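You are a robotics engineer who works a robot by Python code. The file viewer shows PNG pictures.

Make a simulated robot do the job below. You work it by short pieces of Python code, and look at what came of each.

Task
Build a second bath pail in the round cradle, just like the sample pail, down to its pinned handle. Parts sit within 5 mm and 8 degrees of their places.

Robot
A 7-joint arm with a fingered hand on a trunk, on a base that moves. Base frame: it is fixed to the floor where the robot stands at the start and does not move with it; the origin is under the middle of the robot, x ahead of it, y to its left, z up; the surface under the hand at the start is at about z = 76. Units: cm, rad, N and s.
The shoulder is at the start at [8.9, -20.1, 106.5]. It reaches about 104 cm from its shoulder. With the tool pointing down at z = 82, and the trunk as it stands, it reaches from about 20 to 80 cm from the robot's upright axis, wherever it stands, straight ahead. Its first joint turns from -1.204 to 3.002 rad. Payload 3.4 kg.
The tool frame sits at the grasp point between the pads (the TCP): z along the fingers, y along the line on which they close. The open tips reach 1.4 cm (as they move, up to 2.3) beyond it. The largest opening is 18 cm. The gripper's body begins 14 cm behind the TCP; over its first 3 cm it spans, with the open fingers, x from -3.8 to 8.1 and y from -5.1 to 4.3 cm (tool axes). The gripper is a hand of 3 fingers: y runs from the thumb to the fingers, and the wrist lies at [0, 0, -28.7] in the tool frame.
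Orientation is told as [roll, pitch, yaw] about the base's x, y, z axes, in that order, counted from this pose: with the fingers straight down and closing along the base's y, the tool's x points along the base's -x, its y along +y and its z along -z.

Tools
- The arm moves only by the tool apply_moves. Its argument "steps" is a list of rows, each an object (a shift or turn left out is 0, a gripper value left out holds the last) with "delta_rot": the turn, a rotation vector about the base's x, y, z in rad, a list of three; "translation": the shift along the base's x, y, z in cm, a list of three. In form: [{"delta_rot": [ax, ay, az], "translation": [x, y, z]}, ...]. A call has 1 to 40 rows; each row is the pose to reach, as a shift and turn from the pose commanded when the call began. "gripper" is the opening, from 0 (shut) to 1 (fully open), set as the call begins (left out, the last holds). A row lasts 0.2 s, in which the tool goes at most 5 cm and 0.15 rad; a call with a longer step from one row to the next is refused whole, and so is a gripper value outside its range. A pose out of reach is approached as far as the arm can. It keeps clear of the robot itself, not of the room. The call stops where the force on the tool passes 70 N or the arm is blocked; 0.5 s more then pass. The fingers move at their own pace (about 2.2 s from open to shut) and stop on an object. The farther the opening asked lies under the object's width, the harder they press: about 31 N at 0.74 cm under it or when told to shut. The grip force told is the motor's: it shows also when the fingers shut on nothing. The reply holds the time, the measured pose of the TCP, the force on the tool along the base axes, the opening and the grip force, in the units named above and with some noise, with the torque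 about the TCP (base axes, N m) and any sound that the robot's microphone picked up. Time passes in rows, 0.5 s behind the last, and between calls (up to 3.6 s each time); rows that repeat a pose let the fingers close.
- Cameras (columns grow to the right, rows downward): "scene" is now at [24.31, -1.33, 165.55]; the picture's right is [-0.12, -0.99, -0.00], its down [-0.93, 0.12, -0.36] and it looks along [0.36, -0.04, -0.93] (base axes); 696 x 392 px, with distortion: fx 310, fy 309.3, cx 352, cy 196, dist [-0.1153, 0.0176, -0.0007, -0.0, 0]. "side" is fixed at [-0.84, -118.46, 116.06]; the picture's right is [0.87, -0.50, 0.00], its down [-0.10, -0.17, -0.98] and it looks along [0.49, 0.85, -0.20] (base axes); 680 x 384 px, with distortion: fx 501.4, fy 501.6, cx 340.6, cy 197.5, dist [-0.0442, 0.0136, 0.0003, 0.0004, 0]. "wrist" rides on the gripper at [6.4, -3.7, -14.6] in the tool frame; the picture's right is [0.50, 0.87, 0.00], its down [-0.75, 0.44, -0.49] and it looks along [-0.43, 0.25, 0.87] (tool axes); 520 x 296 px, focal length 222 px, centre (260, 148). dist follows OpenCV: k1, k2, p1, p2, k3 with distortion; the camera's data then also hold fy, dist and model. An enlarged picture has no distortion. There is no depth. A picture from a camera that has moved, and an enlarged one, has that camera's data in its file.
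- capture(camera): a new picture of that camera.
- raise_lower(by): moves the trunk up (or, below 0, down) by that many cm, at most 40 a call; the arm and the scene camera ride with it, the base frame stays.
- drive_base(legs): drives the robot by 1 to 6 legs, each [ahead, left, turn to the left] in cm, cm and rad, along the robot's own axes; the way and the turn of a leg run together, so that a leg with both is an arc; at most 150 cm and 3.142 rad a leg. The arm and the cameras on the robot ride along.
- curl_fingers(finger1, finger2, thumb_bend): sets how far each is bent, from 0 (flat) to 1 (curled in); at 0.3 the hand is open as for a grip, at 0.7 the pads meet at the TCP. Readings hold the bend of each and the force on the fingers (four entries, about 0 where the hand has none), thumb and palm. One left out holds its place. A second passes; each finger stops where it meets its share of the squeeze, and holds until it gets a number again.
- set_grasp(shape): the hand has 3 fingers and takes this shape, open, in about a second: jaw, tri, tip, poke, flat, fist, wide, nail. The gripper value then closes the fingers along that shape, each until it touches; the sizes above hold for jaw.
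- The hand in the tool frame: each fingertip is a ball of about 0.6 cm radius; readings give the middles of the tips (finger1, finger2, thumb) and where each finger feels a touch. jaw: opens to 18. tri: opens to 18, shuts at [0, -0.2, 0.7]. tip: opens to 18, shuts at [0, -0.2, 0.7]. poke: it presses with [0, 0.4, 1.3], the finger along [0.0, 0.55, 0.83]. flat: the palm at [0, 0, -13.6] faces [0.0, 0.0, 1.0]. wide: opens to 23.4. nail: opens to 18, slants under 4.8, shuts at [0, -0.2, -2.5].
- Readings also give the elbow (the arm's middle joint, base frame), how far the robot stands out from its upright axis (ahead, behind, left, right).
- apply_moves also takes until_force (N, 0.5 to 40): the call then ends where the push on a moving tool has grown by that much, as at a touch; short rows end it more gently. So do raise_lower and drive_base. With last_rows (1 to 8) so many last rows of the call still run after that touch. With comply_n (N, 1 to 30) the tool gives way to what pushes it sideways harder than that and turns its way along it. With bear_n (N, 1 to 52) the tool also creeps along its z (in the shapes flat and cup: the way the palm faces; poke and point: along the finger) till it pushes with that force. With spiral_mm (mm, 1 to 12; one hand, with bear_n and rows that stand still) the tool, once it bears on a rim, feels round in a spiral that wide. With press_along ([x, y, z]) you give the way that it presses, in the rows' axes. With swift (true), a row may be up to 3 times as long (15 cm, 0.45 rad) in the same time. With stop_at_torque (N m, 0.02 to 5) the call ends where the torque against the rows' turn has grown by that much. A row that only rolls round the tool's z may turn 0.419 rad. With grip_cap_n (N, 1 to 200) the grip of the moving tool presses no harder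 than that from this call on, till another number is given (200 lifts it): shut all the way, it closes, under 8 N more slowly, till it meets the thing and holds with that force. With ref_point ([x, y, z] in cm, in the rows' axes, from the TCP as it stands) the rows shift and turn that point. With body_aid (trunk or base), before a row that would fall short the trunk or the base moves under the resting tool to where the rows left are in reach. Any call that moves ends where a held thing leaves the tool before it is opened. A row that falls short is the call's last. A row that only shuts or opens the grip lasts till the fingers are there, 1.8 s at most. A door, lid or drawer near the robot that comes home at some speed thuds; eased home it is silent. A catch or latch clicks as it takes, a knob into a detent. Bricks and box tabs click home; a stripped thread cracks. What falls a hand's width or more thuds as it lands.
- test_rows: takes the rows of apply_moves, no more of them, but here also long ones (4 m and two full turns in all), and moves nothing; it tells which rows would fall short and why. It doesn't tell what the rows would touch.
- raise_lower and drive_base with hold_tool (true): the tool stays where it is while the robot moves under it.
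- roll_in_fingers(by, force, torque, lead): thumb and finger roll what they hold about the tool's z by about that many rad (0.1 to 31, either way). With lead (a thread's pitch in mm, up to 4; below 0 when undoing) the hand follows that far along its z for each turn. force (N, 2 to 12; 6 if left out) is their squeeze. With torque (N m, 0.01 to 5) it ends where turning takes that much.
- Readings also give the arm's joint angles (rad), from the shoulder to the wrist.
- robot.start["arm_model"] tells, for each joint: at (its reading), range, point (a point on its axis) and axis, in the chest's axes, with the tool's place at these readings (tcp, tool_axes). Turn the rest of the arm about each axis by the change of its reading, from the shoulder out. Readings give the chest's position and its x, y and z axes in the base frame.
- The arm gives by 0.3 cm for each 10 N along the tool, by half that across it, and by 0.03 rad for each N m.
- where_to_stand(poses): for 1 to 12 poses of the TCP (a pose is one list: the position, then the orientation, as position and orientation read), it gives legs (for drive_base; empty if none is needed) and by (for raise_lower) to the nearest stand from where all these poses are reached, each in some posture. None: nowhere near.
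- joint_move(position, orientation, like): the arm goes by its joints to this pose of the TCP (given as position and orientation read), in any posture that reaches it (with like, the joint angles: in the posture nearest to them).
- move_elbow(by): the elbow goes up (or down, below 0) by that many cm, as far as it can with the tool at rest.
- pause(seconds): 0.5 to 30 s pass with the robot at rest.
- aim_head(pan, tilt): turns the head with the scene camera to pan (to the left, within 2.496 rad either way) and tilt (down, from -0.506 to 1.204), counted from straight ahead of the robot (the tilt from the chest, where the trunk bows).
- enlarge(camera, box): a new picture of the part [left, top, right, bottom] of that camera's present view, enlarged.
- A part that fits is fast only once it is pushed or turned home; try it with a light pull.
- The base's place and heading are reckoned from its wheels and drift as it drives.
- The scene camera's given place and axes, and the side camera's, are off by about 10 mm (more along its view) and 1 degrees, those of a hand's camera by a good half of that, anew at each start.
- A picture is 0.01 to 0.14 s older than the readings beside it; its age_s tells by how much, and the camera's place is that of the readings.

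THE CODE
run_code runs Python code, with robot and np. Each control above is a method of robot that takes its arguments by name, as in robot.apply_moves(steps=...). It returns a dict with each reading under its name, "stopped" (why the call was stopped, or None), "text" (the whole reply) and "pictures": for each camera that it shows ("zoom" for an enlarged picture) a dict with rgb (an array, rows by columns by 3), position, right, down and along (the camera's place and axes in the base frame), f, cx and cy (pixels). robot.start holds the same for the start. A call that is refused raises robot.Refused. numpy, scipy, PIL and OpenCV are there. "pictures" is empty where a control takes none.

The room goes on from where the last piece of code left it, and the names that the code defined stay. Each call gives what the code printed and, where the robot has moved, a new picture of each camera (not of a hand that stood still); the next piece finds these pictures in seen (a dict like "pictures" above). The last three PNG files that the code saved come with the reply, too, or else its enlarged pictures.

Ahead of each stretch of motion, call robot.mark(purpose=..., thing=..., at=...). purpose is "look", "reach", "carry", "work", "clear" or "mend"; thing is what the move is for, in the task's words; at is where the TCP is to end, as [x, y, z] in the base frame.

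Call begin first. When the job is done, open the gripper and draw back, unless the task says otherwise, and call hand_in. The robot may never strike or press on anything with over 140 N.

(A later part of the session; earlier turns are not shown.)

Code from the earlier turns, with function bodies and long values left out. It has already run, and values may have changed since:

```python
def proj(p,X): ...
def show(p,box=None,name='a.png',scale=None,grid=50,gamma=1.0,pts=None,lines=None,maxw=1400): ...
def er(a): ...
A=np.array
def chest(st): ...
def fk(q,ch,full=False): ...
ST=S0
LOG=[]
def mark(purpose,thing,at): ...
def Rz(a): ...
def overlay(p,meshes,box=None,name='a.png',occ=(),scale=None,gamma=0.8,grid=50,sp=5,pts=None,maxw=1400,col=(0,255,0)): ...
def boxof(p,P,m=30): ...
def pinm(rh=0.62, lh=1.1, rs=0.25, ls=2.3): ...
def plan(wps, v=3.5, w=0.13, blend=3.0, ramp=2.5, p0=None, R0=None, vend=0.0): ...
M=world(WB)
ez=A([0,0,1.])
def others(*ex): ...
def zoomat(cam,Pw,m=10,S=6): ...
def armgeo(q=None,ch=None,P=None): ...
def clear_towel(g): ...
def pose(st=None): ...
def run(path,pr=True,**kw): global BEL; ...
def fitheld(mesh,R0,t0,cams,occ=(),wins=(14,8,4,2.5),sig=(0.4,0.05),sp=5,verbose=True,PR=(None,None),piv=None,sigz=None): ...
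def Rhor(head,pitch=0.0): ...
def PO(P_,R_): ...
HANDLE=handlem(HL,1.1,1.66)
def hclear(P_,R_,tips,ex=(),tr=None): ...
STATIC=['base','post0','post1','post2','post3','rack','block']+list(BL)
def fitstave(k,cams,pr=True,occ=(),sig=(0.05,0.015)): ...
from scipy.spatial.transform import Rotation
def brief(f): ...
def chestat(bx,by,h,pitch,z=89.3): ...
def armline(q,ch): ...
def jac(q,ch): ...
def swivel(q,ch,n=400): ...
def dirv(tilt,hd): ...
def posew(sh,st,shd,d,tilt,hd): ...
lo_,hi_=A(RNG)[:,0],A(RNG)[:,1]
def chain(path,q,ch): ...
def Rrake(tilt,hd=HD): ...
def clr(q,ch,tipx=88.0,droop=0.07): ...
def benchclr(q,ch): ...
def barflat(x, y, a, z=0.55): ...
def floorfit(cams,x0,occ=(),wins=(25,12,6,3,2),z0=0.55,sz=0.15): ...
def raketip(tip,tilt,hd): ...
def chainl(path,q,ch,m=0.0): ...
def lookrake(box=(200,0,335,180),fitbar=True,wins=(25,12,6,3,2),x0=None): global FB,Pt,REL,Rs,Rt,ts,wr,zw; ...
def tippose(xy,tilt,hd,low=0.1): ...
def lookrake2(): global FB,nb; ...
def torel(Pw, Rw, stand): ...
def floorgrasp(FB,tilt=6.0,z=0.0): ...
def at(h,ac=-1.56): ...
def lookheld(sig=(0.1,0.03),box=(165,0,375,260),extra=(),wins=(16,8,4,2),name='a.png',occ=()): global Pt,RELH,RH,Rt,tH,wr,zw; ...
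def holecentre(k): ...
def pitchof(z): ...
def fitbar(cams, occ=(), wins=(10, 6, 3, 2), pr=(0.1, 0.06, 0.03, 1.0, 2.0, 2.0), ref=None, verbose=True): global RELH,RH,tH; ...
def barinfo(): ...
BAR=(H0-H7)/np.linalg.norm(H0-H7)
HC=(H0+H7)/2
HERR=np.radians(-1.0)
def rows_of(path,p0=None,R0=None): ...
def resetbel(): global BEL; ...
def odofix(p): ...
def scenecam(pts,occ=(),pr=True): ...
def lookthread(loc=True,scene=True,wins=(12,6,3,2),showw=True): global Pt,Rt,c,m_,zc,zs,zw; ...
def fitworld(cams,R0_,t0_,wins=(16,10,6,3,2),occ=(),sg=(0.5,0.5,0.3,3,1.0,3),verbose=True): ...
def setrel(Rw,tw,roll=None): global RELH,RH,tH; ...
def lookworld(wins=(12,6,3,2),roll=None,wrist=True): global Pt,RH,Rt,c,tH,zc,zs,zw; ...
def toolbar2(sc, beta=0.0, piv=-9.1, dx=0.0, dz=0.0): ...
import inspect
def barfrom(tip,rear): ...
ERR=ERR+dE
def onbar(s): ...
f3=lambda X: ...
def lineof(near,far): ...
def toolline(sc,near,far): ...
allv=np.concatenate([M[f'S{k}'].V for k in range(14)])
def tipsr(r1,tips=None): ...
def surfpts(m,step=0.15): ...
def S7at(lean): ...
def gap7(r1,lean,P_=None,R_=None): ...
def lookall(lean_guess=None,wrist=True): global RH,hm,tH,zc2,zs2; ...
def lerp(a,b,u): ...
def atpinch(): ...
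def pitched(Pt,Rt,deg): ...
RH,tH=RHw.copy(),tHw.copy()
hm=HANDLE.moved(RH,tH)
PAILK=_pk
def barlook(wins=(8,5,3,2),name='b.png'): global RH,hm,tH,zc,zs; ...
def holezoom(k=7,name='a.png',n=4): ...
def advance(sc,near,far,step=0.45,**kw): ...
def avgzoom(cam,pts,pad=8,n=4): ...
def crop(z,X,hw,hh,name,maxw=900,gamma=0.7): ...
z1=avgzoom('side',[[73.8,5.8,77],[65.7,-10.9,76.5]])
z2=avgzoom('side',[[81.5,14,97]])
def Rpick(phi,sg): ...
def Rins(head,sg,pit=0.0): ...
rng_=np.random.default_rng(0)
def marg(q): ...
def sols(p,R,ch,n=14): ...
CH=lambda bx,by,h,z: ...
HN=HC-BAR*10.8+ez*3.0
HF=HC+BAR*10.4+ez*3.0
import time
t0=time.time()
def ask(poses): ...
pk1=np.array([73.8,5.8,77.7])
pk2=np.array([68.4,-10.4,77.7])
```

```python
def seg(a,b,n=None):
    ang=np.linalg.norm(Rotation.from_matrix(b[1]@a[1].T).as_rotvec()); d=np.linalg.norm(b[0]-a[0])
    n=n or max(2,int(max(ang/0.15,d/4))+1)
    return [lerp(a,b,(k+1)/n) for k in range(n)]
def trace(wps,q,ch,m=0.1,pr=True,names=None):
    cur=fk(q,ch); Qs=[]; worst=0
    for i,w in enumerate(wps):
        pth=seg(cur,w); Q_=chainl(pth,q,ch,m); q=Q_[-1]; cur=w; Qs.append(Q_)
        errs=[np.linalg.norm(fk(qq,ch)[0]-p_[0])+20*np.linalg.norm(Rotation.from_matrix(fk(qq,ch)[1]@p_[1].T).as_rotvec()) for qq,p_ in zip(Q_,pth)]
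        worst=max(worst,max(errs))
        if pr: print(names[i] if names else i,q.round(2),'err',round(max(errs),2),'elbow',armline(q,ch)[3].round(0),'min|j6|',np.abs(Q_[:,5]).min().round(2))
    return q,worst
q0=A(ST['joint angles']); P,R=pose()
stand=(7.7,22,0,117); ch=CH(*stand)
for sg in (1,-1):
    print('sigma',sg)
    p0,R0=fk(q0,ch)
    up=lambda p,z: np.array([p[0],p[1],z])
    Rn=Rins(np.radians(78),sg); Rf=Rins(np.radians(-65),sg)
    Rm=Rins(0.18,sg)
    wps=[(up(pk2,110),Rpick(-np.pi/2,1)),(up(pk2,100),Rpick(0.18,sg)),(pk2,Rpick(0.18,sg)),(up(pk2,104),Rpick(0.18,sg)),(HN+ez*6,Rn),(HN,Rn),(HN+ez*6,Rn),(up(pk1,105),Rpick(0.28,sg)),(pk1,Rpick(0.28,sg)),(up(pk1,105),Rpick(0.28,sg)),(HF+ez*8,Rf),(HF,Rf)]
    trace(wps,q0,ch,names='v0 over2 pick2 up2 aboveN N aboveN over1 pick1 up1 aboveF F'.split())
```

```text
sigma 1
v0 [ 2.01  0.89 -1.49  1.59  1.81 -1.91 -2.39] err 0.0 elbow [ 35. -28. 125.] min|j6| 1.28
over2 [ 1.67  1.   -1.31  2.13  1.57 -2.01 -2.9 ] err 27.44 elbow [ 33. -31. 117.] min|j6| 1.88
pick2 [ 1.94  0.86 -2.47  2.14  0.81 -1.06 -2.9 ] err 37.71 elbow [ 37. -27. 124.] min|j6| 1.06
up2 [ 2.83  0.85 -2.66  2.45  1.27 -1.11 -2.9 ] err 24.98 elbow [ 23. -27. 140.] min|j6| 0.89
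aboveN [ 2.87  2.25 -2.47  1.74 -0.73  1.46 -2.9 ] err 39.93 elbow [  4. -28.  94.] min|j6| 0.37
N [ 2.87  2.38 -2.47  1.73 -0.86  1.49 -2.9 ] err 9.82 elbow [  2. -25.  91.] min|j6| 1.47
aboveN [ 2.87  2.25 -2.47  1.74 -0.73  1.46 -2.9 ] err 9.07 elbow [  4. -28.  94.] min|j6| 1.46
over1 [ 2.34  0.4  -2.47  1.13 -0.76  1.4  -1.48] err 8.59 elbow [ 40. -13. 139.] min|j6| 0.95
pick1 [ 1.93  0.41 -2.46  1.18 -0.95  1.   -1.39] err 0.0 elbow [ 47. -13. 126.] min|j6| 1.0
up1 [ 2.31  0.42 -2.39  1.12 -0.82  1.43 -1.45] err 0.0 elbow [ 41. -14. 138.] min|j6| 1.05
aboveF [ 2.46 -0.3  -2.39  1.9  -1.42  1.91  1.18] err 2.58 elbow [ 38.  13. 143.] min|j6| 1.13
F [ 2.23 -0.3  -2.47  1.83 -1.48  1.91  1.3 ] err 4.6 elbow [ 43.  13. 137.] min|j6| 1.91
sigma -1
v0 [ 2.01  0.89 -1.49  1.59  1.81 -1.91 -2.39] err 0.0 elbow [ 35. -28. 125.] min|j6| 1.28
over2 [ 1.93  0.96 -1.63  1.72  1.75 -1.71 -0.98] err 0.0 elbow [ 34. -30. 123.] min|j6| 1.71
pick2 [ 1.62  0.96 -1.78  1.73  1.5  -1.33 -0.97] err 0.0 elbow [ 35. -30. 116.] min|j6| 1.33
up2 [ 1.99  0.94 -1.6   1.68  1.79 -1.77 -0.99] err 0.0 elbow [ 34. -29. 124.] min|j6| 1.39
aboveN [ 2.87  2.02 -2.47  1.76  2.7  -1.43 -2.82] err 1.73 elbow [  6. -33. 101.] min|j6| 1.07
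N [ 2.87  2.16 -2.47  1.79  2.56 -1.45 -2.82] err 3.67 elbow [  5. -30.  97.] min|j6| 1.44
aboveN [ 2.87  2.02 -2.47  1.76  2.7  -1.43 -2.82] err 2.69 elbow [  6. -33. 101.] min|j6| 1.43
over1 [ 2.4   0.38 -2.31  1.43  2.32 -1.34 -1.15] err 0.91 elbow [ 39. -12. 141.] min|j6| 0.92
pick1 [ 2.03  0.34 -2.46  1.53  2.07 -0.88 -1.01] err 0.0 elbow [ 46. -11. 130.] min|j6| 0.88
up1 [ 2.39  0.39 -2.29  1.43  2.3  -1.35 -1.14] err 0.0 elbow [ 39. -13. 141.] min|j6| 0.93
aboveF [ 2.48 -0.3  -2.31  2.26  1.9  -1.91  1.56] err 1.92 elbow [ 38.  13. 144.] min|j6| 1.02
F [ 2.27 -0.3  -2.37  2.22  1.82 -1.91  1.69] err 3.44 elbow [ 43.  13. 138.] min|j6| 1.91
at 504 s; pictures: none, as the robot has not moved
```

```python
for e in LOG[5:110:9]: print(e['robot x, y, heading'],e['chest position'][2],e['position'],e['orientation'],e['joint angles'])
def selfmotion(p,R,ch,q,m=0.05,step=0.12,nmax=60):
    out=[q]
    for sgn in (1,-1):
        qq=q.copy(); prev=None; lst=[]
        for i in range(nmax):
            n=np.linalg.svd(jac(qq,ch))[2][-1]
            if prev is None: n=n*sgn
            elif n@prev<0: n=-n
            prev=n; q2=qq+n*step
            for _ in range(2):
                pp,RR=fk(q2,ch); e=np.r_[p-pp,20*Rotation.from_matrix(R@RR.T).as_rotvec()]
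                q2=q2+np.linalg.lstsq(jac(q2,ch),e,rcond=None)[0]
            if marg(q2).min()<m: break
            qq=q2; lst.append(qq)
        out=(out+lst) if sgn==1 else (lst[::-1]+out)
    return A(out)
def families(p,R,ch,n=16):
    fam=[]
    for q in sols(p,R,ch,n):
        if any(np.abs(F_-q).max(1).min()<0.2 for F_ in fam): continue
        fam.append(selfmotion(p,R,ch,q))
    return fam
def showfam(name,p,R,ch):
    fam=families(p,R,ch)
    for F_ in fam:
        mg=np.minimum(F_-lo_,hi_-F_).min(1); b=mg.argmax()
        print(name,'n',len(F_),'best',F_[b].round(2),'m',mg[b].round(2),'elb',armline(F_[b],ch)[3].round(0),'| ends',F_[0].round(1),F_[-1].round(1))
    return fam
ch=CH(7.7,22,0,117); FAM={}
for sg in (1,-1):
    print('sigma',sg)
    Rn=Rins(np.radians(78),sg); Rf=Rins(np.radians(-65),sg)
    for nme,p_,R_ in (('pick2',pk2,Rpick(0.18,sg)),('N',HN,Rn),('pick1',pk1,Rpick(0.28,sg)),('F',HF,Rf)):
        FAM[sg,nme]=showfam(nme,p_,R_,ch)
```

```text
[7.85, 13.77, 0.004] 116.98 [76.51, -0.32, 96.68] [-0.001, -0.004, 1.531] [1.819, 0.494, -1.616, 1.044, -1.466, 1.66, 0.592]
[7.69, 22.02, 0.002] 116.8 [53.31, -2.34, 90.53] [0.032, 0.069, 2.048] [1.672, 1.063, -1.491, 1.986, -1.588, 1.707, 0.447]
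[7.68, 22.02, 0.0] 117.04 [50.06, -24.52, 80.43] [0.02, 0.079, 2.05] [1.407, 1.536, -1.482, 1.866, -1.717, 1.421, -0.129]
[7.69, 22.02, 0.002] 117.29 [52.73, 12.18, 88.41] [0.001, 0.002, 3.094] [1.529, 0.738, -1.396, 1.962, -1.637, 1.689, -0.311]
[7.69, 22.02, 0.002] 117.63 [60.17, -8.28, 89.15] [-0.14, -0.003, -2.29] [1.522, 1.079, -1.389, 1.588, -1.51, 1.682, -1.906]
[7.69, 22.02, 0.002] 116.74 [60.31, 3.66, 93.04] [-0.124, 0.007, -0.949] [1.817, 0.785, -1.653, 1.637, -1.435, 1.707, -2.909]
[7.69, 22.02, 0.002] 117.03 [44.31, 20.98, 88.74] [0.003, -0.002, 3.088] [1.915, 0.496, -1.812, 2.098, -1.44, 1.363, 0.045]
[7.69, 22.01, 0.002] 118.52 [53.55, 37.11, 98.15] [-0.006, 0.0, 3.097] [1.878, 0.098, -1.625, 1.484, -1.347, 1.555, -0.143]
[7.69, 22.01, 0.002] 119.52 [53.58, 30.08, 88.72] [0.11, -0.003, 3.099] [1.765, 0.178, -1.775, 1.581, -1.468, 1.499, -0.143]
[7.69, 22.02, 0.002] 121.13 [49.01, -10.15, 89.06] [-0.143, 0.014, 2.628] [1.644, 1.456, -1.684, 2.063, -1.574, 1.351, -0.454]
[7.69, 22.02, 0.002] 120.69 [46.35, 3.36, 92.95] [-0.125, 0.013, 0.891] [1.724, 0.988, -1.625, 2.239, -1.632, 1.616, 1.929]
[7.69, 22.02, 0.002] 120.27 [44.94, 37.39, 88.42] [-0.01, -0.002, 3.096] [1.62, 0.08, -1.632, 1.714, -1.597, 1.503, 0.113]
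sigma 1
pick2 n 26 best [ 1.67  0.92 -1.87  1.33 -1.49  1.28 -1.35] m 0.69 elb [ 36. -29. 117.] | ends [ 2.   0.8 -2.5  1.3 -1.1  1.  -1.4] [ 0.8  0.6 -0.3  1.4 -2.4  2.  -1.6]
pick2 n 3 best [-1.04  2.45  0.44  1.37 -0.93  0.89 -1.5 ] m 0.11 elb [ 39. -23. 129.] | ends [-1.   2.5  0.4  1.4 -0.9  0.9 -1.5] [-1.1  2.4  0.5  1.4 -1.   0.9 -1.5]
pick2 n 24 best [ 1.64  0.95 -1.81  1.73  1.52 -1.31  2.18] m 0.69 elb [ 35. -30. 116.] | ends [ 0.8  0.7 -0.6  1.7  0.9 -1.9  2. ] [ 2.1  0.8 -2.5  1.7  1.8 -0.9  2.1]
pick2 n 1 best [ 1.01 -0.35  0.71  1.39 -0.8  -1.93  0.77] m 0.05 elb [41. 15. 95.] | ends [ 1.  -0.3  0.7  1.4 -0.8 -1.9  0.8] [ 1.  -0.3  0.7  1.4 -0.8 -1.9  0.8]
N n 12 best [-0.01  0.9   0.55  1.67  2.48 -1.63  0.38] m 0.38 elb [ 10. -28.  93.] | ends [-0.2  1.2  0.4  1.6  2.8 -1.5  0.1] [ 0.3  0.6  0.8  1.7  2.2 -1.9  0.7]
N n 40 best [-0.31  1.66 -0.34  1.59  0.23  1.43  2.39] m 0.58 elb [ 14. -36. 120.] | ends [-0.9  2.4 -0.6  1.7  0.9  1.9  1.7] [ 1.9  1.6 -2.5  1.6  0.1  1.4  2.5]
N n 2 best [ 0.24  0.62  0.52  1.37 -1.03  1.91 -2.89] m 0.1 elb [ 17. -21.  86.] | ends [ 0.2  0.7  0.5  1.4 -1.   1.9 -2.9] [ 0.2  0.6  0.5  1.4 -1.   1.9 -2.9]
N n 12 best [-0.69  2.1  -0.17  1.41 -2.45 -1.66 -0.83] m 0.35 elb [ 26. -31. 131.] | ends [-0.9  2.4 -0.4  1.4 -2.1 -1.9 -1.1] [-0.5  1.8  0.   1.5 -2.8 -1.5 -0.6]
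pick1 n 25 best [ 1.63  0.56 -1.81  1.14 -1.49  1.32 -1.28] m 0.69 elb [ 45. -18. 116.] | ends [ 1.9  0.4 -2.5  1.2 -1.   1.  -1.4] [ 1.   0.3 -0.5  1.2 -2.5  1.9 -1.5]
pick1 n 23 best [ 1.64  0.59 -1.8   1.55  1.55 -1.32  2.26] m 0.69 elb [ 44. -20. 116.] | ends [ 2.   0.3 -2.5  1.5  2.1 -0.9  2.1] [ 1.   0.4 -0.8  1.5  0.9 -1.9  2. ]
F n 4 best [ 0.25 -0.22 -0.76  1.77 -1.77 -1.86  2.66] m 0.15 elb [18. 10. 80.] | ends [ 0.1 -0.3 -0.7  1.8 -1.9 -1.7  2.7] [ 0.3 -0.2 -0.8  1.8 -1.7 -1.9  2.7]
F n 4 best [ 0.21 -0.21 -0.85  2.14  1.22  1.83 -0.84] m 0.18 elb [17. 10. 79.] | ends [ 0.3 -0.2 -0.9  2.1  1.2  1.9 -0.9] [ 0.1 -0.3 -0.8  2.1  1.2  1.7 -0.8]
sigma -1
pick2 n 24 best [ 1.64  0.96 -1.81  1.73  1.51 -1.32 -0.96] m 0.69 elb [ 35. -30. 116.] | ends [ 2.1  0.8 -2.5  1.7  1.8 -0.9 -1. ] [ 0.8  0.7 -0.6  1.7  0.9 -2.  -1.2]
pick2 n 4 best [-1.01  2.44  0.58  1.72  1.9  -0.88 -1.03] m 0.13 elb [ 39. -23. 130.] | ends [-1.   2.5  0.5  1.7  2.  -0.8 -1.1] [-1.1  2.4  0.7  1.7  1.8 -1.  -1. ]
pick2 n 4 best [ 2.08 -0.25  2.45  1.72  1.15  0.81  0.28] m 0.12 elb [ 47.  11. 132.] | ends [ 2.  -0.3  2.3  1.7  1.3  0.9  0.2] [ 2.1 -0.2  2.5  1.7  1.1  0.8  0.3]
pick2 n 26 best [ 1.64  0.92 -1.82  1.33 -1.52  1.31  1.79] m 0.7 elb [ 36. -29. 116.] | ends [ 2.   0.8 -2.5  1.4 -1.1  1.   1.7] [ 0.8  0.7 -0.4  1.4 -2.4  1.9  1.6]
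N n 40 best [ 1.35  1.58 -1.89  1.57  0.13  1.42 -0.65] m 0.59 elb [ 12. -37. 117.] | ends [ 1.9  1.6 -2.5  1.6  0.1  1.4 -0.6] [-0.9  2.4 -0.6  1.7  0.9  1.9 -1.4]
N n 25 best [-0.47  1.51 -0.01  1.55  0.05  1.42 -0.58] m 0.59 elb [ 11. -37. 115.] | ends [-1.1  1.6  0.5  1.6  0.1  1.4 -0.6] [ 0.2  0.6  0.5  1.4 -1.   1.9  0.3]
N n 9 best [ 0.04  0.82  0.59  1.68  2.41 -1.69 -2.69] m 0.31 elb [ 11. -26.  91.] | ends [-0.1  1.1  0.5  1.6  2.6 -1.5 -2.9] [ 0.2  0.6  0.7  1.7  2.2 -1.9 -2.5]
N n 12 best [-0.68  2.08 -0.16  1.41 -2.47 -1.64  2.33] m 0.36 elb [ 26. -32. 131.] | ends [-0.9  2.4 -0.4  1.4 -2.1 -1.9  2.1] [-0.5  1.8  0.   1.5 -2.8 -1.5  2.6]
pick1 n 26 best [ 1.66  0.55 -1.87  1.14 -1.45  1.29  1.86] m 0.7 elb [ 45. -18. 117.] | ends [ 1.9  0.4 -2.5  1.2 -0.9  1.   1.7] [ 1.   0.3 -0.5  1.2 -2.5  1.9  1.6]
pick1 n 24 best [ 1.65  0.59 -1.81  1.55  1.56 -1.31 -0.88] m 0.69 elb [ 45. -19. 116.] | ends [ 2.   0.3 -2.5  1.5  2.1 -0.9 -1. ] [ 1.   0.3 -0.7  1.5  0.8 -2.  -1.1]
F n 4 best [ 0.24 -0.22 -0.76  1.77 -1.78 -1.86 -0.48] m 0.15 elb [18. 10. 80.] | ends [ 0.3 -0.2 -0.8  1.8 -1.7 -1.9 -0.5] [ 0.1 -0.3 -0.7  1.8 -1.9 -1.7 -0.4]
F n 4 best [ 0.21 -0.22 -0.85  2.14  1.22  1.82  2.3 ] m 0.18 elb [17. 10. 80.] | ends [ 0.1 -0.3 -0.8  2.1  1.2  1.7  2.4] [ 0.3 -0.2 -0.9  2.1  1.2  1.9  2.3]
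at 504 s; pictures: none, as the robot has not moved
```

```python
from scipy.optimize import least_squares
def bestq(p,R,ch,seed):
    def res(q):
        pp,RR=fk(q,ch); u=(q-(lo_+hi_)/2); hw=(hi_-lo_)/2
        pen=np.maximum(0,np.abs(u)-(hw-0.6))
        return np.r_[(pp-p)*3,60*Rotation.from_matrix(RR@R.T).as_rotvec(),pen**2*2,0.03*(q-seed)]
    s=least_squares(res,np.clip(seed,lo_+0.02,hi_-0.02),bounds=(lo_,hi_),max_nfev=40)
    return s.x,np.linalg.norm(s.fun[:6])/3
seeds=dict(pA=A([1.64,0.6,-1.8,1.2,-1.49,1.3,-1.3]),pB=A([1.64,0.95,-1.81,1.73,1.52,-1.31,2.18]),N=A([1.35,1.58,-1.89,1.57,0.13,1.42,2.45]),F=A([0.4,-0.2,-0.6,1.9,1.22,1.8,-0.8]))
def foot(bx,by,h):
    c=A([[27,21],[27,-21],[-28,21],[-28,-21],[3,26],[12,26]])@Rz(h)[:2,:2].T+[bx,by]; return c[:,0].max().round(0),c[:,1].max().round(0)
t0=time.time()
for stand in [(7,22,0,117),(3,20,0.3,117),(0,17,0.5,117),(3,17,0.5,110),(0,15,0.7,117),(0,15,0.7,108),(0,15,0.9,117),(-4,15,0.9,108),(-2,15,1.2,112)]:
    ch=CH(*stand); out=[]
    for nme,p_,R_,sd in (('p1',pk1,Rpick(0.28,1),'pA'),('p2',pk2,Rpick(0.18,1),'pB'),('N',HN,Rins(np.radians(80),1),'N'),('F15',HF,Rins(np.radians(-77.5),1),'F'),('F25',HF,Rins(np.radians(-67.5),1),'F')):
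        q,e=bestq(p_-(R_[:,2]*0.8 if nme[0]!='p' else 0),R_,ch,seeds[sd])
        out.append(f"{nme} m{marg(q).min():.2f}"+(f" e{e:.1f}" if e>0.2 else ''))
    print(stand,foot(*stand[:3]),' | '.join(out),q.round(2),armline(q,ch)[3].round(0))
print(time.time()-t0)
```

```text
(7, 22, 0, 117) (np.float64(34.0), np.float64(48.0)) p1 m0.68 | p2 m0.69 | N m0.50 | F15 m0.05 | F25 m0.13 [ 0.22 -0.27 -0.82  2.08  1.18  1.83 -0.82] [16. 12. 80.]
(3, 20, 0.3, 117) (np.float64(35.0), np.float64(48.0)) p1 m0.70 | p2 m0.70 | N m0.51 | F15 m0.10 | F25 m0.17 [ 0.25 -0.23 -0.54  2.12  1.15  1.82 -0.83] [16. 12. 80.]
(0, 17, 0.5, 117) (np.float64(34.0), np.float64(48.0)) p1 m0.71 | p2 m0.71 | N m0.49 | F15 m0.12 | F25 m0.19 [ 0.29 -0.22 -0.34  2.11  1.13  1.82 -0.82] [16. 12. 80.]
(3, 17, 0.5, 110) (np.float64(37.0), np.float64(48.0)) p1 m0.57 | p2 m0.51 | N m0.36 | F15 m0.13 | F25 m0.18 [ 0.4  -0.22 -0.48  2.31  0.99  1.82 -1.07] [22. 14. 73.]
(0, 15, 0.7, 117) (np.float64(34.0), np.float64(48.0)) p1 m0.71 | p2 m0.63 | N m0.38 | F15 m0.14 | F25 m0.20 [ 0.26 -0.2  -0.17  2.19  1.08  1.81 -0.83] [17. 12. 80.]
(0, 15, 0.7, 108) (np.float64(34.0), np.float64(48.0)) p1 m0.51 | p2 m0.52 | N m0.22 | F15 m0.19 | F25 m0.14 [ 0.48 -0.16 -0.26  2.38  0.99  1.77 -1.13] [23. 16. 71.]
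(0, 15, 0.9, 117) (np.float64(33.0), np.float64(49.0)) p1 m0.72 | p2 m0.54 | N m0.16 | F15 m0.19 | F25 m0.20 [ 0.2  -0.17  0.03  2.31  1.09  1.78 -0.85] [16. 13. 79.]
(-4, 15, 0.9, 108) (np.float64(29.0), np.float64(49.0)) p1 m0.49 | p2 m0.49 | N m0.15 | F15 m0.23 | F25 m0.08 [ 0.49 -0.09  0.07  2.43  1.11  1.68 -1.13] [21. 19. 71.]
(-2, 15, 1.2, 112) (np.float64(27.0), np.float64(48.0)) p1 m0.46 | p2 m0.25 | N m0.00 e2.1 | F15 m0.11 | F25 m0.00 e0.4 [ 0.52 -0.4   0.67  2.51  1.05  1.28 -0.86] [10. 31. 79.]
4.018566370010376
at 504 s; pictures: none, as the robot has not moved
```

```python
res=[]
for h,by in ((0,23),(0.25,21),(0.5,18),(0.75,16),(1.0,16)):
    for bx in (-8,-14,-20,-26):
        for z in (108,117,125):
            ch=CH(bx,by,h,z); R_=Rins(np.radians(-77.5),1)
            q,e=bestq(HF-R_[:,2]*0.8,R_,ch,seeds['F']); el=armline(q,ch)[3]
            res.append((marg(q).min() if e<0.2 else -1,np.hypot(el[0]-bx,el[1]-by),(bx,by,h,z),q,el))
res.sort(key=lambda r:-r[0])
for m_,d_,st_,q,el in res[:22]: print(round(m_,2),round(d_),st_,q.round(2),el.round(0),foot(*st_[:3]))
```

```text
0.52 42 (-26, 16, 1.0, 108) [ 0.95  0.12  0.63  1.72  1.18  1.49 -0.77] [13. 31. 79.] (np.float64(6.0), np.float64(50.0))
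0.48 38 (-26, 16, 1.0, 117) [ 0.83  0.07  0.7   1.5   1.14  1.52 -0.51] [10. 29. 88.] (np.float64(6.0), np.float64(50.0))
0.46 38 (-20, 16, 1.0, 108) [ 0.83  0.06  0.56  1.93  1.19  1.54 -0.88] [15. 29. 76.] (np.float64(12.0), np.float64(50.0))
0.46 37 (-26, 16, 1.0, 125) [ 0.78  0.07  0.78  1.28  1.1   1.55 -0.28] [ 9. 28. 97.] (np.float64(6.0), np.float64(50.0))
0.41 33 (-20, 16, 1.0, 117) [ 0.68  0.01  0.61  1.72  1.17  1.58 -0.62] [11. 27. 85.] (np.float64(12.0), np.float64(50.0))
0.41 34 (-14, 16, 1.0, 108) [ 0.73  0.01  0.48  2.11  1.16  1.59 -0.96] [18. 28. 74.] (np.float64(18.0), np.float64(50.0))
0.38 31 (-20, 16, 1.0, 125) [ 0.62 -0.02  0.68  1.53  1.16  1.6  -0.4 ] [10. 26. 93.] (np.float64(12.0), np.float64(50.0))
0.38 41 (-26, 16, 0.75, 108) [ 1.02 -0.02  0.35  1.55  1.18  1.62 -0.72] [14. 26. 81.] (np.float64(8.0), np.float64(50.0))
0.36 38 (-26, 16, 0.75, 117) [ 0.92 -0.05  0.44  1.28  1.15  1.64 -0.44] [11. 25. 91.] (np.float64(8.0), np.float64(50.0))
0.35 29 (-14, 16, 1.0, 117) [ 0.56 -0.05  0.52  1.91  1.16  1.64 -0.7 ] [13. 25. 82.] (np.float64(18.0), np.float64(50.0))
0.35 37 (-26, 16, 0.75, 125) [ 0.91 -0.05  0.58  1.    1.08  1.65 -0.18] [ 10.  25. 100.] (np.float64(8.0), np.float64(50.0))
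0.34 37 (-20, 16, 0.75, 108) [ 0.89 -0.06  0.26  1.77  1.17  1.66 -0.83] [16. 25. 78.] (np.float64(14.0), np.float64(50.0))
0.32 26 (-14, 16, 1.0, 125) [ 0.48 -0.09  0.58  1.74  1.18  1.67 -0.48] [11. 23. 90.] (np.float64(18.0), np.float64(50.0))
0.31 33 (-20, 16, 0.75, 117) [ 0.76 -0.09  0.33  1.54  1.17  1.69 -0.57] [12. 23. 87.] (np.float64(14.0), np.float64(50.0))
0.31 33 (-14, 16, 0.75, 108) [ 0.78 -0.09  0.17  1.96  1.12  1.7  -0.92] [18. 23. 75.] (np.float64(20.0), np.float64(50.0))
0.29 31 (-20, 16, 0.75, 125) [ 0.71 -0.11  0.41  1.32  1.17  1.7  -0.34] [11. 23. 95.] (np.float64(14.0), np.float64(50.0))
0.29 24 (-8, 16, 1.0, 117) [ 0.44 -0.11  0.42  2.08  1.12  1.7  -0.77] [15. 22. 81.] (np.float64(24.0), np.float64(50.0))
0.27 40 (-26, 18, 0.5, 108) [ 1.08 -0.13  0.1   1.37  1.26  1.73 -0.66] [14. 22. 83.] (np.float64(8.0), np.float64(49.0))
0.27 29 (-8, 16, 0.75, 108) [ 0.68 -0.13  0.07  2.11  1.05  1.74 -1.01] [21. 22. 74.] (np.float64(26.0), np.float64(50.0))
0.27 28 (-14, 16, 0.75, 117) [ 0.62 -0.14  0.24  1.74  1.15  1.74 -0.66] [14. 21. 84.] (np.float64(20.0), np.float64(50.0))
0.26 38 (-26, 18, 0.5, 117) [ 1.01 -0.14  0.2   1.04  1.25  1.74 -0.36] [12. 22. 94.] (np.float64(8.0), np.float64(49.0))
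0.26 39 (-26, 18, 0.5, 125) [ 1.11 -0.14  0.47  0.55  1.1   1.74  0.01] [ 13.  23. 107.] (np.float64(8.0), np.float64(49.0))
at 504 s; pictures: none, as the robot has not moved
```

```python
PIN=pinm(rh=0.6)
def pinpose(head,phi,el=0.0):
    z=er(phi)*np.cos(el)+ez*np.sin(el); x=np.cross(ez,z); x/=np.linalg.norm(x)
    return np.stack([x,np.cross(z,x),z],1), np.asarray(head,float)-z*0.55
zcp=scenecam(np.array([[75,7,77],[64,-12,76.3],[75,-12,77],[64,7,76.3]]),occ=[hm],pr=True)
PP={}
for k,(h_,ph) in {1:([73.8,5.8,76.8],0.28),2:([68.4,-10.4,76.8],0.18)}.items():
    R_,t_=pinpose(h_,ph)
    R_,t_=fitheld(PIN,R_,t_,[z1,zcp],occ=[M[n] for n in PAILK]+[hm],wins=(10,6,3,2),sig=(0.4,0.15),sigz=0.05,verbose=True)
    PP[k]=(R_,t_); print(k,'head',(t_+R_[:,2]*0.55).round(2),'axis',R_[:,2].round(3),np.degrees(np.arctan2(R_[1,2],R_[0,2])).round(1))
ms=[PIN.moved(*PP[k]) for k in (1,2)]
overlay(z1,ms,box=(190,107,490,267),name='a.png',maxw=1200,gamma=0.7,grid=10000,sp=3)
overlay(zcp,ms,box=boxof(zcp,np.r_[ms[0].V,ms[1].V],25),name='b.png',maxw=1200,gamma=0.7,grid=10000,sp=3)
```

```text
n [1272] med 0.42 in1px 0.80
cam shift [ 0.57  0.28 -0.09] [-0.15 -0.01 -0.25]
n [46, 22] med 0.32 in1px 0.90
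1 head [73.82  5.77 76.82] axis [0.96 0.27 0.  ] 15.7
n [52, 0] med 0.27 in1px 0.90
2 head [ 68.51 -10.31  76.81] axis [0.98 0.19 0.01] 10.9
a.png box [190, 107, 490, 267] scale 4.000
b.png box [126, 95, 460, 233] scale 3.593
at 504 s; pictures: a.png, b.png
```

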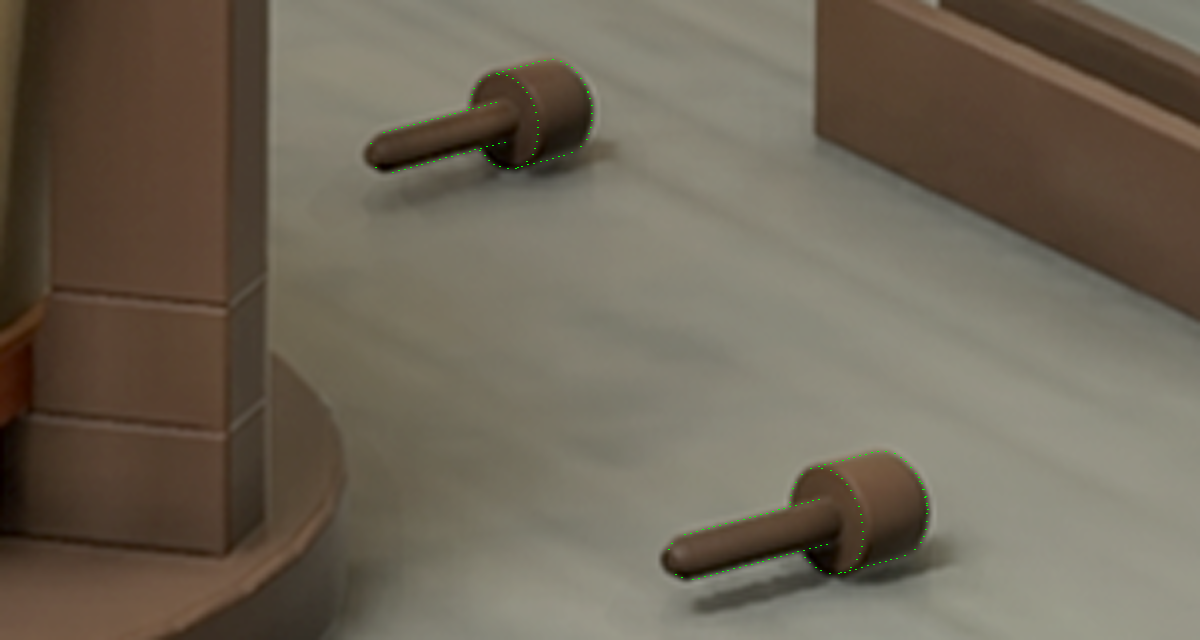

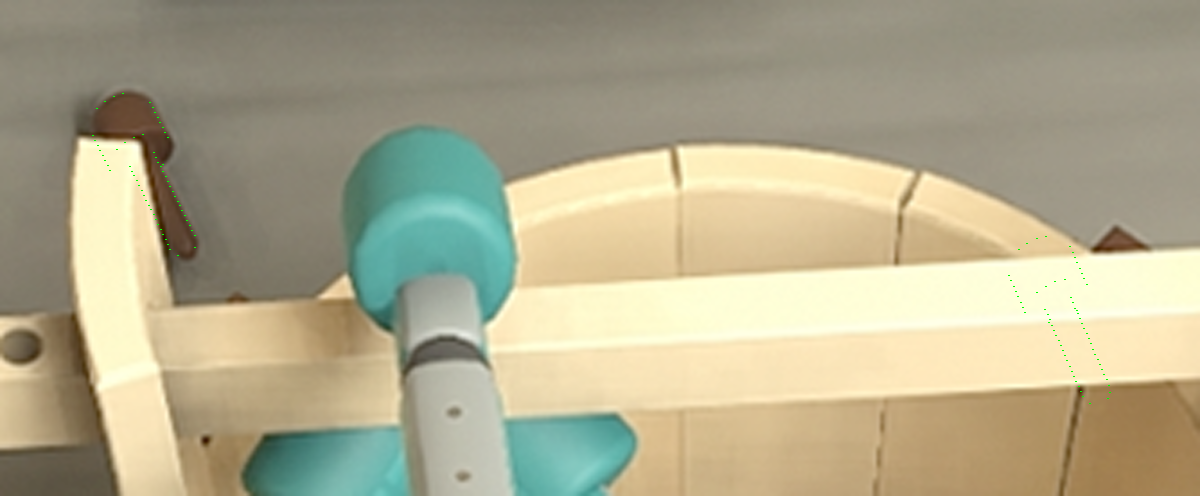

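```python
def RB(phi):
    y=-er(phi); z=-ez; return np.stack([np.cross(y,z),y,z],1)
M['handle']=HANDLE.moved(RH,tH-ez*0.12)
P,R=pose(); tips=A(ST['fingertips'])
wps=[(P-ez*0.6,R),(P-ez*0.6-R[:,2]*5.0-BAR*0.3,R),(np.array([43.0,-2.0,104.0]),R)]
path=plan(wps,v=2.2,blend=1.5,ramp=1.5)
path=[(P-ez*0.2,R),(P-ez*0.45,R),(P-ez*0.6-R[:,2]*0.15,R)]+plan(wps[1:],v=2.5,blend=2.0,ramp=2.0,p0=P-ez*0.6-R[:,2]*0.15,R0=R)
for p_,R_ in path: print(p_.round(1),hclear(p_,R_,tips,ex=('handle',))[:2],hclear(p_,R_,tips)[:2])
S1_=(7.7,13.8,0.0)
H2=PP[2][1]+PP[2][0][:,2]*0.55; ph2=np.arctan2(PP[2][0][1,2],PP[2][0][0,2])
Pw=np.array([H2[0],H2[1],105.0]); Pr_,Rr_=torel(Pw,RB(ph2),S1_); print(Pr_)
chn=chest(ST); dP=P-fk(A(ST['joint angles']),chn)[0]; print(dP)
qa=chainl([(p_-dP,R_) for p_,R_ in path],A(ST['joint angles']),chn,0.1)[-1]
qb,e=bestq(Pr_-dP,Rr_,chn,A([1.8,0.9,-1.7,1.3,-1.5,1.6,0.3])); print(qa.round(2),qb.round(2),e)
for u in np.linspace(0,1,9):
    q=qa+(qb-qa)*u; p_,R_=fk(q,chn); print(round(u,2),(p_+dP).round(0),R_[:,2].round(2),hclear(p_+dP,R_,tips),armline(q,chn)[3].round(0))
```

```text
[52.8  2.  95.2] (np.float64(0.55), 'S0') (np.float64(-0.38), 'handle')
[52.8  2.  95. ] (np.float64(0.54), 'S0') (np.float64(-0.14), 'handle')
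[52.7  2.  94.8] (np.float64(0.67), 'S0') (np.float64(0.0), 'handle')
[52.1  2.  94.8] (np.float64(1.21), 'S0') (np.float64(0.13), 'handle')
[50.4  1.9 94.8] (np.float64(1.86), 'S4') (np.float64(1.45), 'handle')
[48.2  1.8 95. ] (np.float64(2.53), 'S4') (np.float64(2.53), 'S4')
[46.9  1.1 96.6] (np.float64(4.42), 'S4') (np.float64(4.42), 'S4')
[45.9  0.3 98.4] (np.float64(6.49), 'S4') (np.float64(5.92), 'handle')
[ 44.9  -0.4 100.3] (np.float64(8.2), 'S0') (np.float64(7.37), 'handle')
[ 44.   -1.2 102.2] (np.float64(9.79), 'S0') (np.float64(9.06), 'handle')
[ 43.3  -1.8 103.5] (np.float64(11.05), 'S0') (np.float64(10.35), 'handle')
[ 43.  -2. 104.] (np.float64(11.54), 'S0') (np.float64(10.85), 'handle')
[ 42.21 -15.1  105.  ]
[ 0.02 -1.71 -0.08]
[ 0.73  0.65 -1.21  2.29 -0.69 -1.45 -1.82] [ 2.25  0.71 -2.09  1.33 -1.13  1.57  0.32] 0.00019773128780745333
0.0 [ 43.  -2. 104.] [ 1.   -0.03  0.  ] (np.float64(10.85), 'handle', np.float64(23.2)) [  5. -34.  92.]
0.12 [ 45.   9. 110.] [0.93 0.31 0.18] (np.float64(10.59), 'S0', np.float64(24.02)) [  9. -35.  96.]
0.25 [ 44.  18. 111.] [0.75 0.62 0.21] (np.float64(11.79), 'S0', np.float64(25.03)) [ 12. -35. 101.]
0.38 [ 42.  24. 109.] [0.54 0.84 0.08] (np.float64(13.25), 'S0', np.float64(26.41)) [ 15. -35. 106.]
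0.5 [ 41.  25. 104.] [ 0.35  0.92 -0.19] (np.float64(12.27), 'S0', np.float64(25.23)) [ 16. -35. 111.]
0.62 [42. 20. 99.] [ 0.23  0.83 -0.5 ] (np.float64(8.16), 'S0', np.float64(21.48)) [ 16. -36. 117.]
0.75 [43. 11. 97.] [ 0.16  0.61 -0.78] (np.float64(6.5), 'S0', np.float64(19.49)) [ 15. -36. 123.]
0.88 [44. -2. 99.] [ 0.1   0.3  -0.95] (np.float64(5.25), 'handle', np.float64(21.22)) [ 14. -36. 128.]
1.0 [ 42. -15. 105.] [-0.  0. -1.] (np.float64(6.96), 'S7', np.float64(27.5)) [ 11. -36. 133.]
at 504 s; pictures: none, as the robot has not moved
```

```python
H1=PP[1][1]+PP[1][0][:,2]*0.55; ph1=np.arctan2(PP[1][0][1,2],PP[1][0][0,2])
def lin(qa,qb,ch,n=8):
    for u in np.linspace(0,1,n+1):
        q=qa+(qb-qa)*u; p_,R_=fk(q,ch); g=armgeo(q,ch,p_)
        print(' ',round(u,2),p_.round(0),R_[:,2].round(2),hclear(p_,R_,tips)[:2],'elb',g['elbow'].round(0),'towel',clear_towel(g).round(0))
RN=Rhor(np.radians(85),0.0); RF=Rhor(np.radians(-80),0.0)
for stand in [(7.7,13.8,0,117),(5,6,0,117)]:
    ch=CH(*stand); print(stand)
    for nme,p_,R_ in (('up2',np.r_[H2[:2],100],RB(ph2)),('pick2',np.r_[H2[:2],74.5],RB(ph2)),('N',HN+RN[:,2]*2.4,RN)):
        FAM[nme]=[F_ for F_ in showfam(nme,p_,R_,ch)]
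```

```text
(7.7, 13.8, 0, 117)
up2 n 17 best [ 2.17  0.76 -2.08  1.38 -1.19  1.5   0.32] m 0.48 elb [ 37. -33. 130.] | ends [ 2.4  0.6 -2.5  1.4 -0.9  1.3  0.2] [ 1.6  0.8 -1.1  1.4 -1.7  1.9  0.4]
up2 n 8 best [-0.97  2.38  1.06  1.38 -1.19  1.5   0.32] m 0.18 elb [ 37. -33. 130.] | ends [-0.7  2.5  0.6  1.4 -0.9  1.3  0.2] [-1.1  2.4  1.2  1.4 -1.3  1.6  0.3]
up2 n 1 best [ 2.51 -0.37  2.49  1.71  0.77  1.1  -0.95] m 0.03 elb [ 36.   8. 144.] | ends [ 2.5 -0.4  2.5  1.7  0.8  1.1 -1. ] [ 2.5 -0.4  2.5  1.7  0.8  1.1 -1. ]
up2 n 8 best [-0.92  2.37  1.12  1.75  1.95 -1.46 -2.46] m 0.2 elb [ 36. -33. 131.] | ends [-0.7  2.5  0.8  1.7  2.1 -1.3 -2.6] [-1.1  2.3  1.4  1.8  1.8 -1.6 -2.4]
pick2 n 26 best [ 1.6   0.78 -1.83  1.35 -1.55  1.26  0.37] m 0.73 elb [ 40. -34. 115.] | ends [ 2.   0.6 -2.5  1.4 -1.1  0.9  0.3] [ 0.8  0.5 -0.4  1.4 -2.4  1.9  0.1]
pick2 n 24 best [ 1.62  0.81 -1.86  1.75  1.48 -1.25 -2.38] m 0.63 elb [ 39. -34. 116.] | ends [ 2.   0.6 -2.5  1.7  1.8 -0.8 -2.4] [ 0.8  0.5 -0.7  1.7  0.9 -1.9 -2.7]
N n 41 best [ 1.01  1.49 -1.5   1.73  0.05  1.26 -2.17] m 0.75 elb [ 15. -45. 115.] | ends [ 1.9  1.5 -2.5  1.8  0.1  1.3 -2.3] [ 0.3  0.4  0.5  1.5 -1.2  1.9 -1.2]
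N n 14 best [ 0.09  0.8   0.39  1.86  2.4  -1.54  2.04] m 0.46 elb [ 12. -34.  90.] | ends [ 0.   1.2  0.1  1.8  2.8 -1.3  1.6] [ 0.3  0.4  0.6  1.9  2.1 -1.9  2.3]
N n 12 best [-0.74  2.15  0.03  1.6  -2.5  -1.47  0.74] m 0.36 elb [ 28. -39. 131.] | ends [-0.9  2.5 -0.3  1.6 -2.1 -1.8  0.5] [-0.7  1.9  0.3  1.7 -2.8 -1.3  1. ]
(5, 6, 0, 117)
up2 n 17 best [ 2.1   0.58 -2.02  1.26 -1.17  1.5   0.39] m 0.51 elb [ 39. -35. 131.] | ends [ 2.3  0.4 -2.5  1.3 -0.8  1.3  0.3] [ 1.6  0.6 -1.2  1.2 -1.7  1.9  0.4]
up2 n 18 best [ 2.17  0.59 -1.98  1.64  1.98 -1.44 -2.4 ] m 0.57 elb [ 38. -36. 132.] | ends [ 2.5  0.3 -2.5  1.6  2.4 -1.1 -2.6] [ 1.6  0.6 -1.2  1.7  1.6 -1.9 -2.3]
pick2 n 27 best [ 1.57  0.6  -1.79  1.23 -1.55  1.28  0.44] m 0.72 elb [ 41. -36. 114.] | ends [ 1.9  0.4 -2.5  1.3 -1.   0.9  0.3] [ 0.9  0.3 -0.4  1.3 -2.6  1.9  0.1]
pick2 n 24 best [ 1.6   0.63 -1.83  1.64  1.49 -1.27 -2.3 ] m 0.7 elb [ 41. -37. 115.] | ends [ 0.9  0.4 -0.7  1.6  0.8 -1.9 -2.6] [ 2.   0.4 -2.5  1.6  2.  -0.8 -2.4]
N n 41 best [ 0.22  1.01 -0.3   1.71 -0.55  1.21 -1.63] m 0.8 elb [ 12. -47.  97.] | ends [ 1.9  1.3 -2.5  1.9  0.3  1.1 -2.4] [ 0.4  0.2  0.5  1.6 -1.4  1.9 -1.1]
N n 12 best [-0.84  2.21  0.21  1.68 -2.44 -1.3   0.73] m 0.31 elb [ 28. -45. 131.] | ends [-0.9  2.5 -0.1  1.6 -2.1 -1.5  0.5] [-1.   1.9  0.6  1.7 -2.8 -1.1  1. ]
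N n 12 best [-0.82  2.11  0.02  1.93  0.65  1.22 -2.69] m 0.31 elb [ 25. -47. 129.] | ends [-0.8  2.4 -0.2  2.   0.9  1.5 -2.9] [-1.1  1.9  0.5  1.9  0.4  1.1 -2.4]
at 504 s; pictures: none, as the robot has not moved
```

```python
def excursion(qa,qb,ch,dP=0):
    Ps=A([fk(qa+(qb-qa)*u,ch)[0] for u in np.linspace(0,1,17)])+dP
    d=Ps[-1]-Ps[0]; L=np.linalg.norm(d); d/=L
    t=np.clip((Ps-Ps[0])@d,0,L); dev=np.linalg.norm(Ps-Ps[0]-t[:,None]*d,axis=1).max()
    cl=min(hclear(p_,fk(qa+(qb-qa)*u,ch)[1],tips)[0] for p_,u in zip(Ps,np.linspace(0,1,17)))
    return round(dev,1),round(min(Ps[0,2],Ps[-1,2])-Ps[:,2].min(),1),cl
P0_=P-ez*0.6-R[:,2]*0.15
for tgt,hd,pt in [((47,2,105),25,10),((48,4,105),35,15),((50,4,107),35,25),((48,4,105),45,20)]:
    wps=[(P-ez*0.6-R[:,2]*5.0-BAR*0.3,R),(A(tgt,float),Rhor(np.radians(hd),np.radians(pt)))]
    path=[(P-ez*0.2,R),(P-ez*0.45,R),(P0_,R)]+plan(wps,v=2.5,blend=2.0,ramp=2.0,p0=P0_,R0=R)
    qa=chainl([(p_-dP,R_) for p_,R_ in path],A(ST['joint angles']),chn,0.1)[-1]
    print(tgt,hd,pt,len(path),qa.round(2),excursion(qa,qb,chn,dP),min(hclear(p_,R_,tips)[0] for p_,R_ in path[5:]))
```

```text
(47, 2, 105) 25 10 11 [ 0.96  0.92 -1.18  2.31 -0.11 -0.89 -1.87] (np.float64(18.6), np.float64(4.4), np.float64(6.44)) 3.01
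(48, 4, 105) 35 15 12 [ 1.12  0.97 -1.26  2.26  0.19 -0.71 -2.02] (np.float64(16.9), np.float64(2.8), np.float64(6.31)) 3.13
(50, 4, 107) 35 25 13 [ 1.28  0.9  -1.18  2.23  0.64 -0.91 -2.27] (np.float64(22.2), np.float64(0.8), np.float64(6.96)) 2.95
(48, 4, 105) 45 20 14 [ 1.37  1.05 -1.42  2.22  0.6  -0.51 -2.28] (np.float64(17.2), np.float64(1.3), np.float64(6.29)) 2.78
at 504 s; pictures: none, as the robot has not moved
```

```python
tgt=A([47,1,106.0])
wps=[(P-ez*0.6-R[:,2]*5.0-BAR*0.3,R),(tgt,Rhor(np.radians(38),np.radians(10)))]
path=[(P-ez*0.2,R),(P-ez*0.45,R),(P0_,R)]+plan(wps,v=2.5,blend=2.0,ramp=2.0,p0=P0_,R0=R)
qa=chainl([(p_-dP,R_) for p_,R_ in path],A(ST['joint angles']),chn,0.1)[-1]
print(len(path),qa.round(2),excursion(qa,qb,chn,dP),[float(hclear(p_,R_,tips)[0]) for p_,R_ in path])
t=robot.test_rows(steps=rows_of(path))['text']; print(t)
assert 'every row is in reach' in t
mark('clear','handle',tgt)
r=run(path)
del M['handle']
hm=HANDLE.moved(RH,tH-ez*0.12)
zs2=avgzoom('side',np.r_[allv,hm.V],14,2); zc2=scenecam(np.r_[allv,hm.V],occ=[hm],pr=False)
RH,tH=fitworld([zs2,zc2],RH,tH-ez*0.12,wins=(8,5,3,2),occ=others()); barinfo()
hm=HANDLE.moved(RH,tH)
for k in (0,7): fitstave(k,[zs2,zc2],occ=[hm],sig=(0.1,0.02))
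overlay(zs2,[hm,M['S0'],M['S7']],name='b.png',maxw=1100,gamma=1.0,grid=10000,sp=8)
overlay(zc2,[hm,M['S0'],M['S7']],name='c.png',maxw=1200,gamma=1.0,grid=10000,sp=8)
```

```text
13 [ 1.09  1.1  -1.27  2.24  0.03 -0.47 -1.89] (np.float64(14.4), np.float64(3.7), np.float64(6.43)) [-0.38, -0.14, 0.0, 0.13, 1.48, 2.59, 4.14, 4.47, 5.24, 6.09, 7.29, 8.3, 8.41]
every row is in reach
fingertips at the last pose, as now bent (base frame): [[48.3, 2.4, 105.6], [47.6, 3.1, 105.5], [48.5, 3.2, 109.7]]
t 507.3 stop None 
 pos [47.48, 2.44, 105.7] ori [-1.399, -0.001, 2.251] F [-1.1, 0.2, 0.6] M [-0.01, 0.03, -0.05] w 2.7 gf 0.1 
 tips [[0.51, 0.16, 0.62], [-0.57, 0.22, 0.72], [-0.03, -3.99, 0.7]] ff [0.0, 0.0, 0.1, 0.1, 0.0, 0.0] 
 q [1.115, 1.11, -1.306, 2.218, -0.003, -0.428, -1.857] elbow [3.89, -44.18, 107.1]
 extra {"joints allow a turn about the tool's z of": [6.283, -2.618]}
n [135, 135] med 0.36 in1px 0.85
tip (s,dx,dz) [12.21  0.21 -0.23] centre [-0.18  0.01 -0.18] rear [-12.58  -0.18  -0.14] roll -1.6
axis at near hole [-9.1  -0.13 -0.15] far hole [ 9.1   0.16 -0.22]
slot 0 foot r 7.54 z 77.63 lat +0.08 | top r 9.06 lat -0.06 | lean 4.1 side -0.4 twist 0.1
slot 7 foot r 7.21 z 77.64 lat -0.18 | top r 9.69 lat -0.21 | lean 6.7 side -0.1 twist -0.8
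b.png box [0, 0, 681, 730] scale 1.370
c.png box [0, 0, 722, 611] scale 1.637
at 507 s; pictures: scene, wrist, side, b.png, c.png
```

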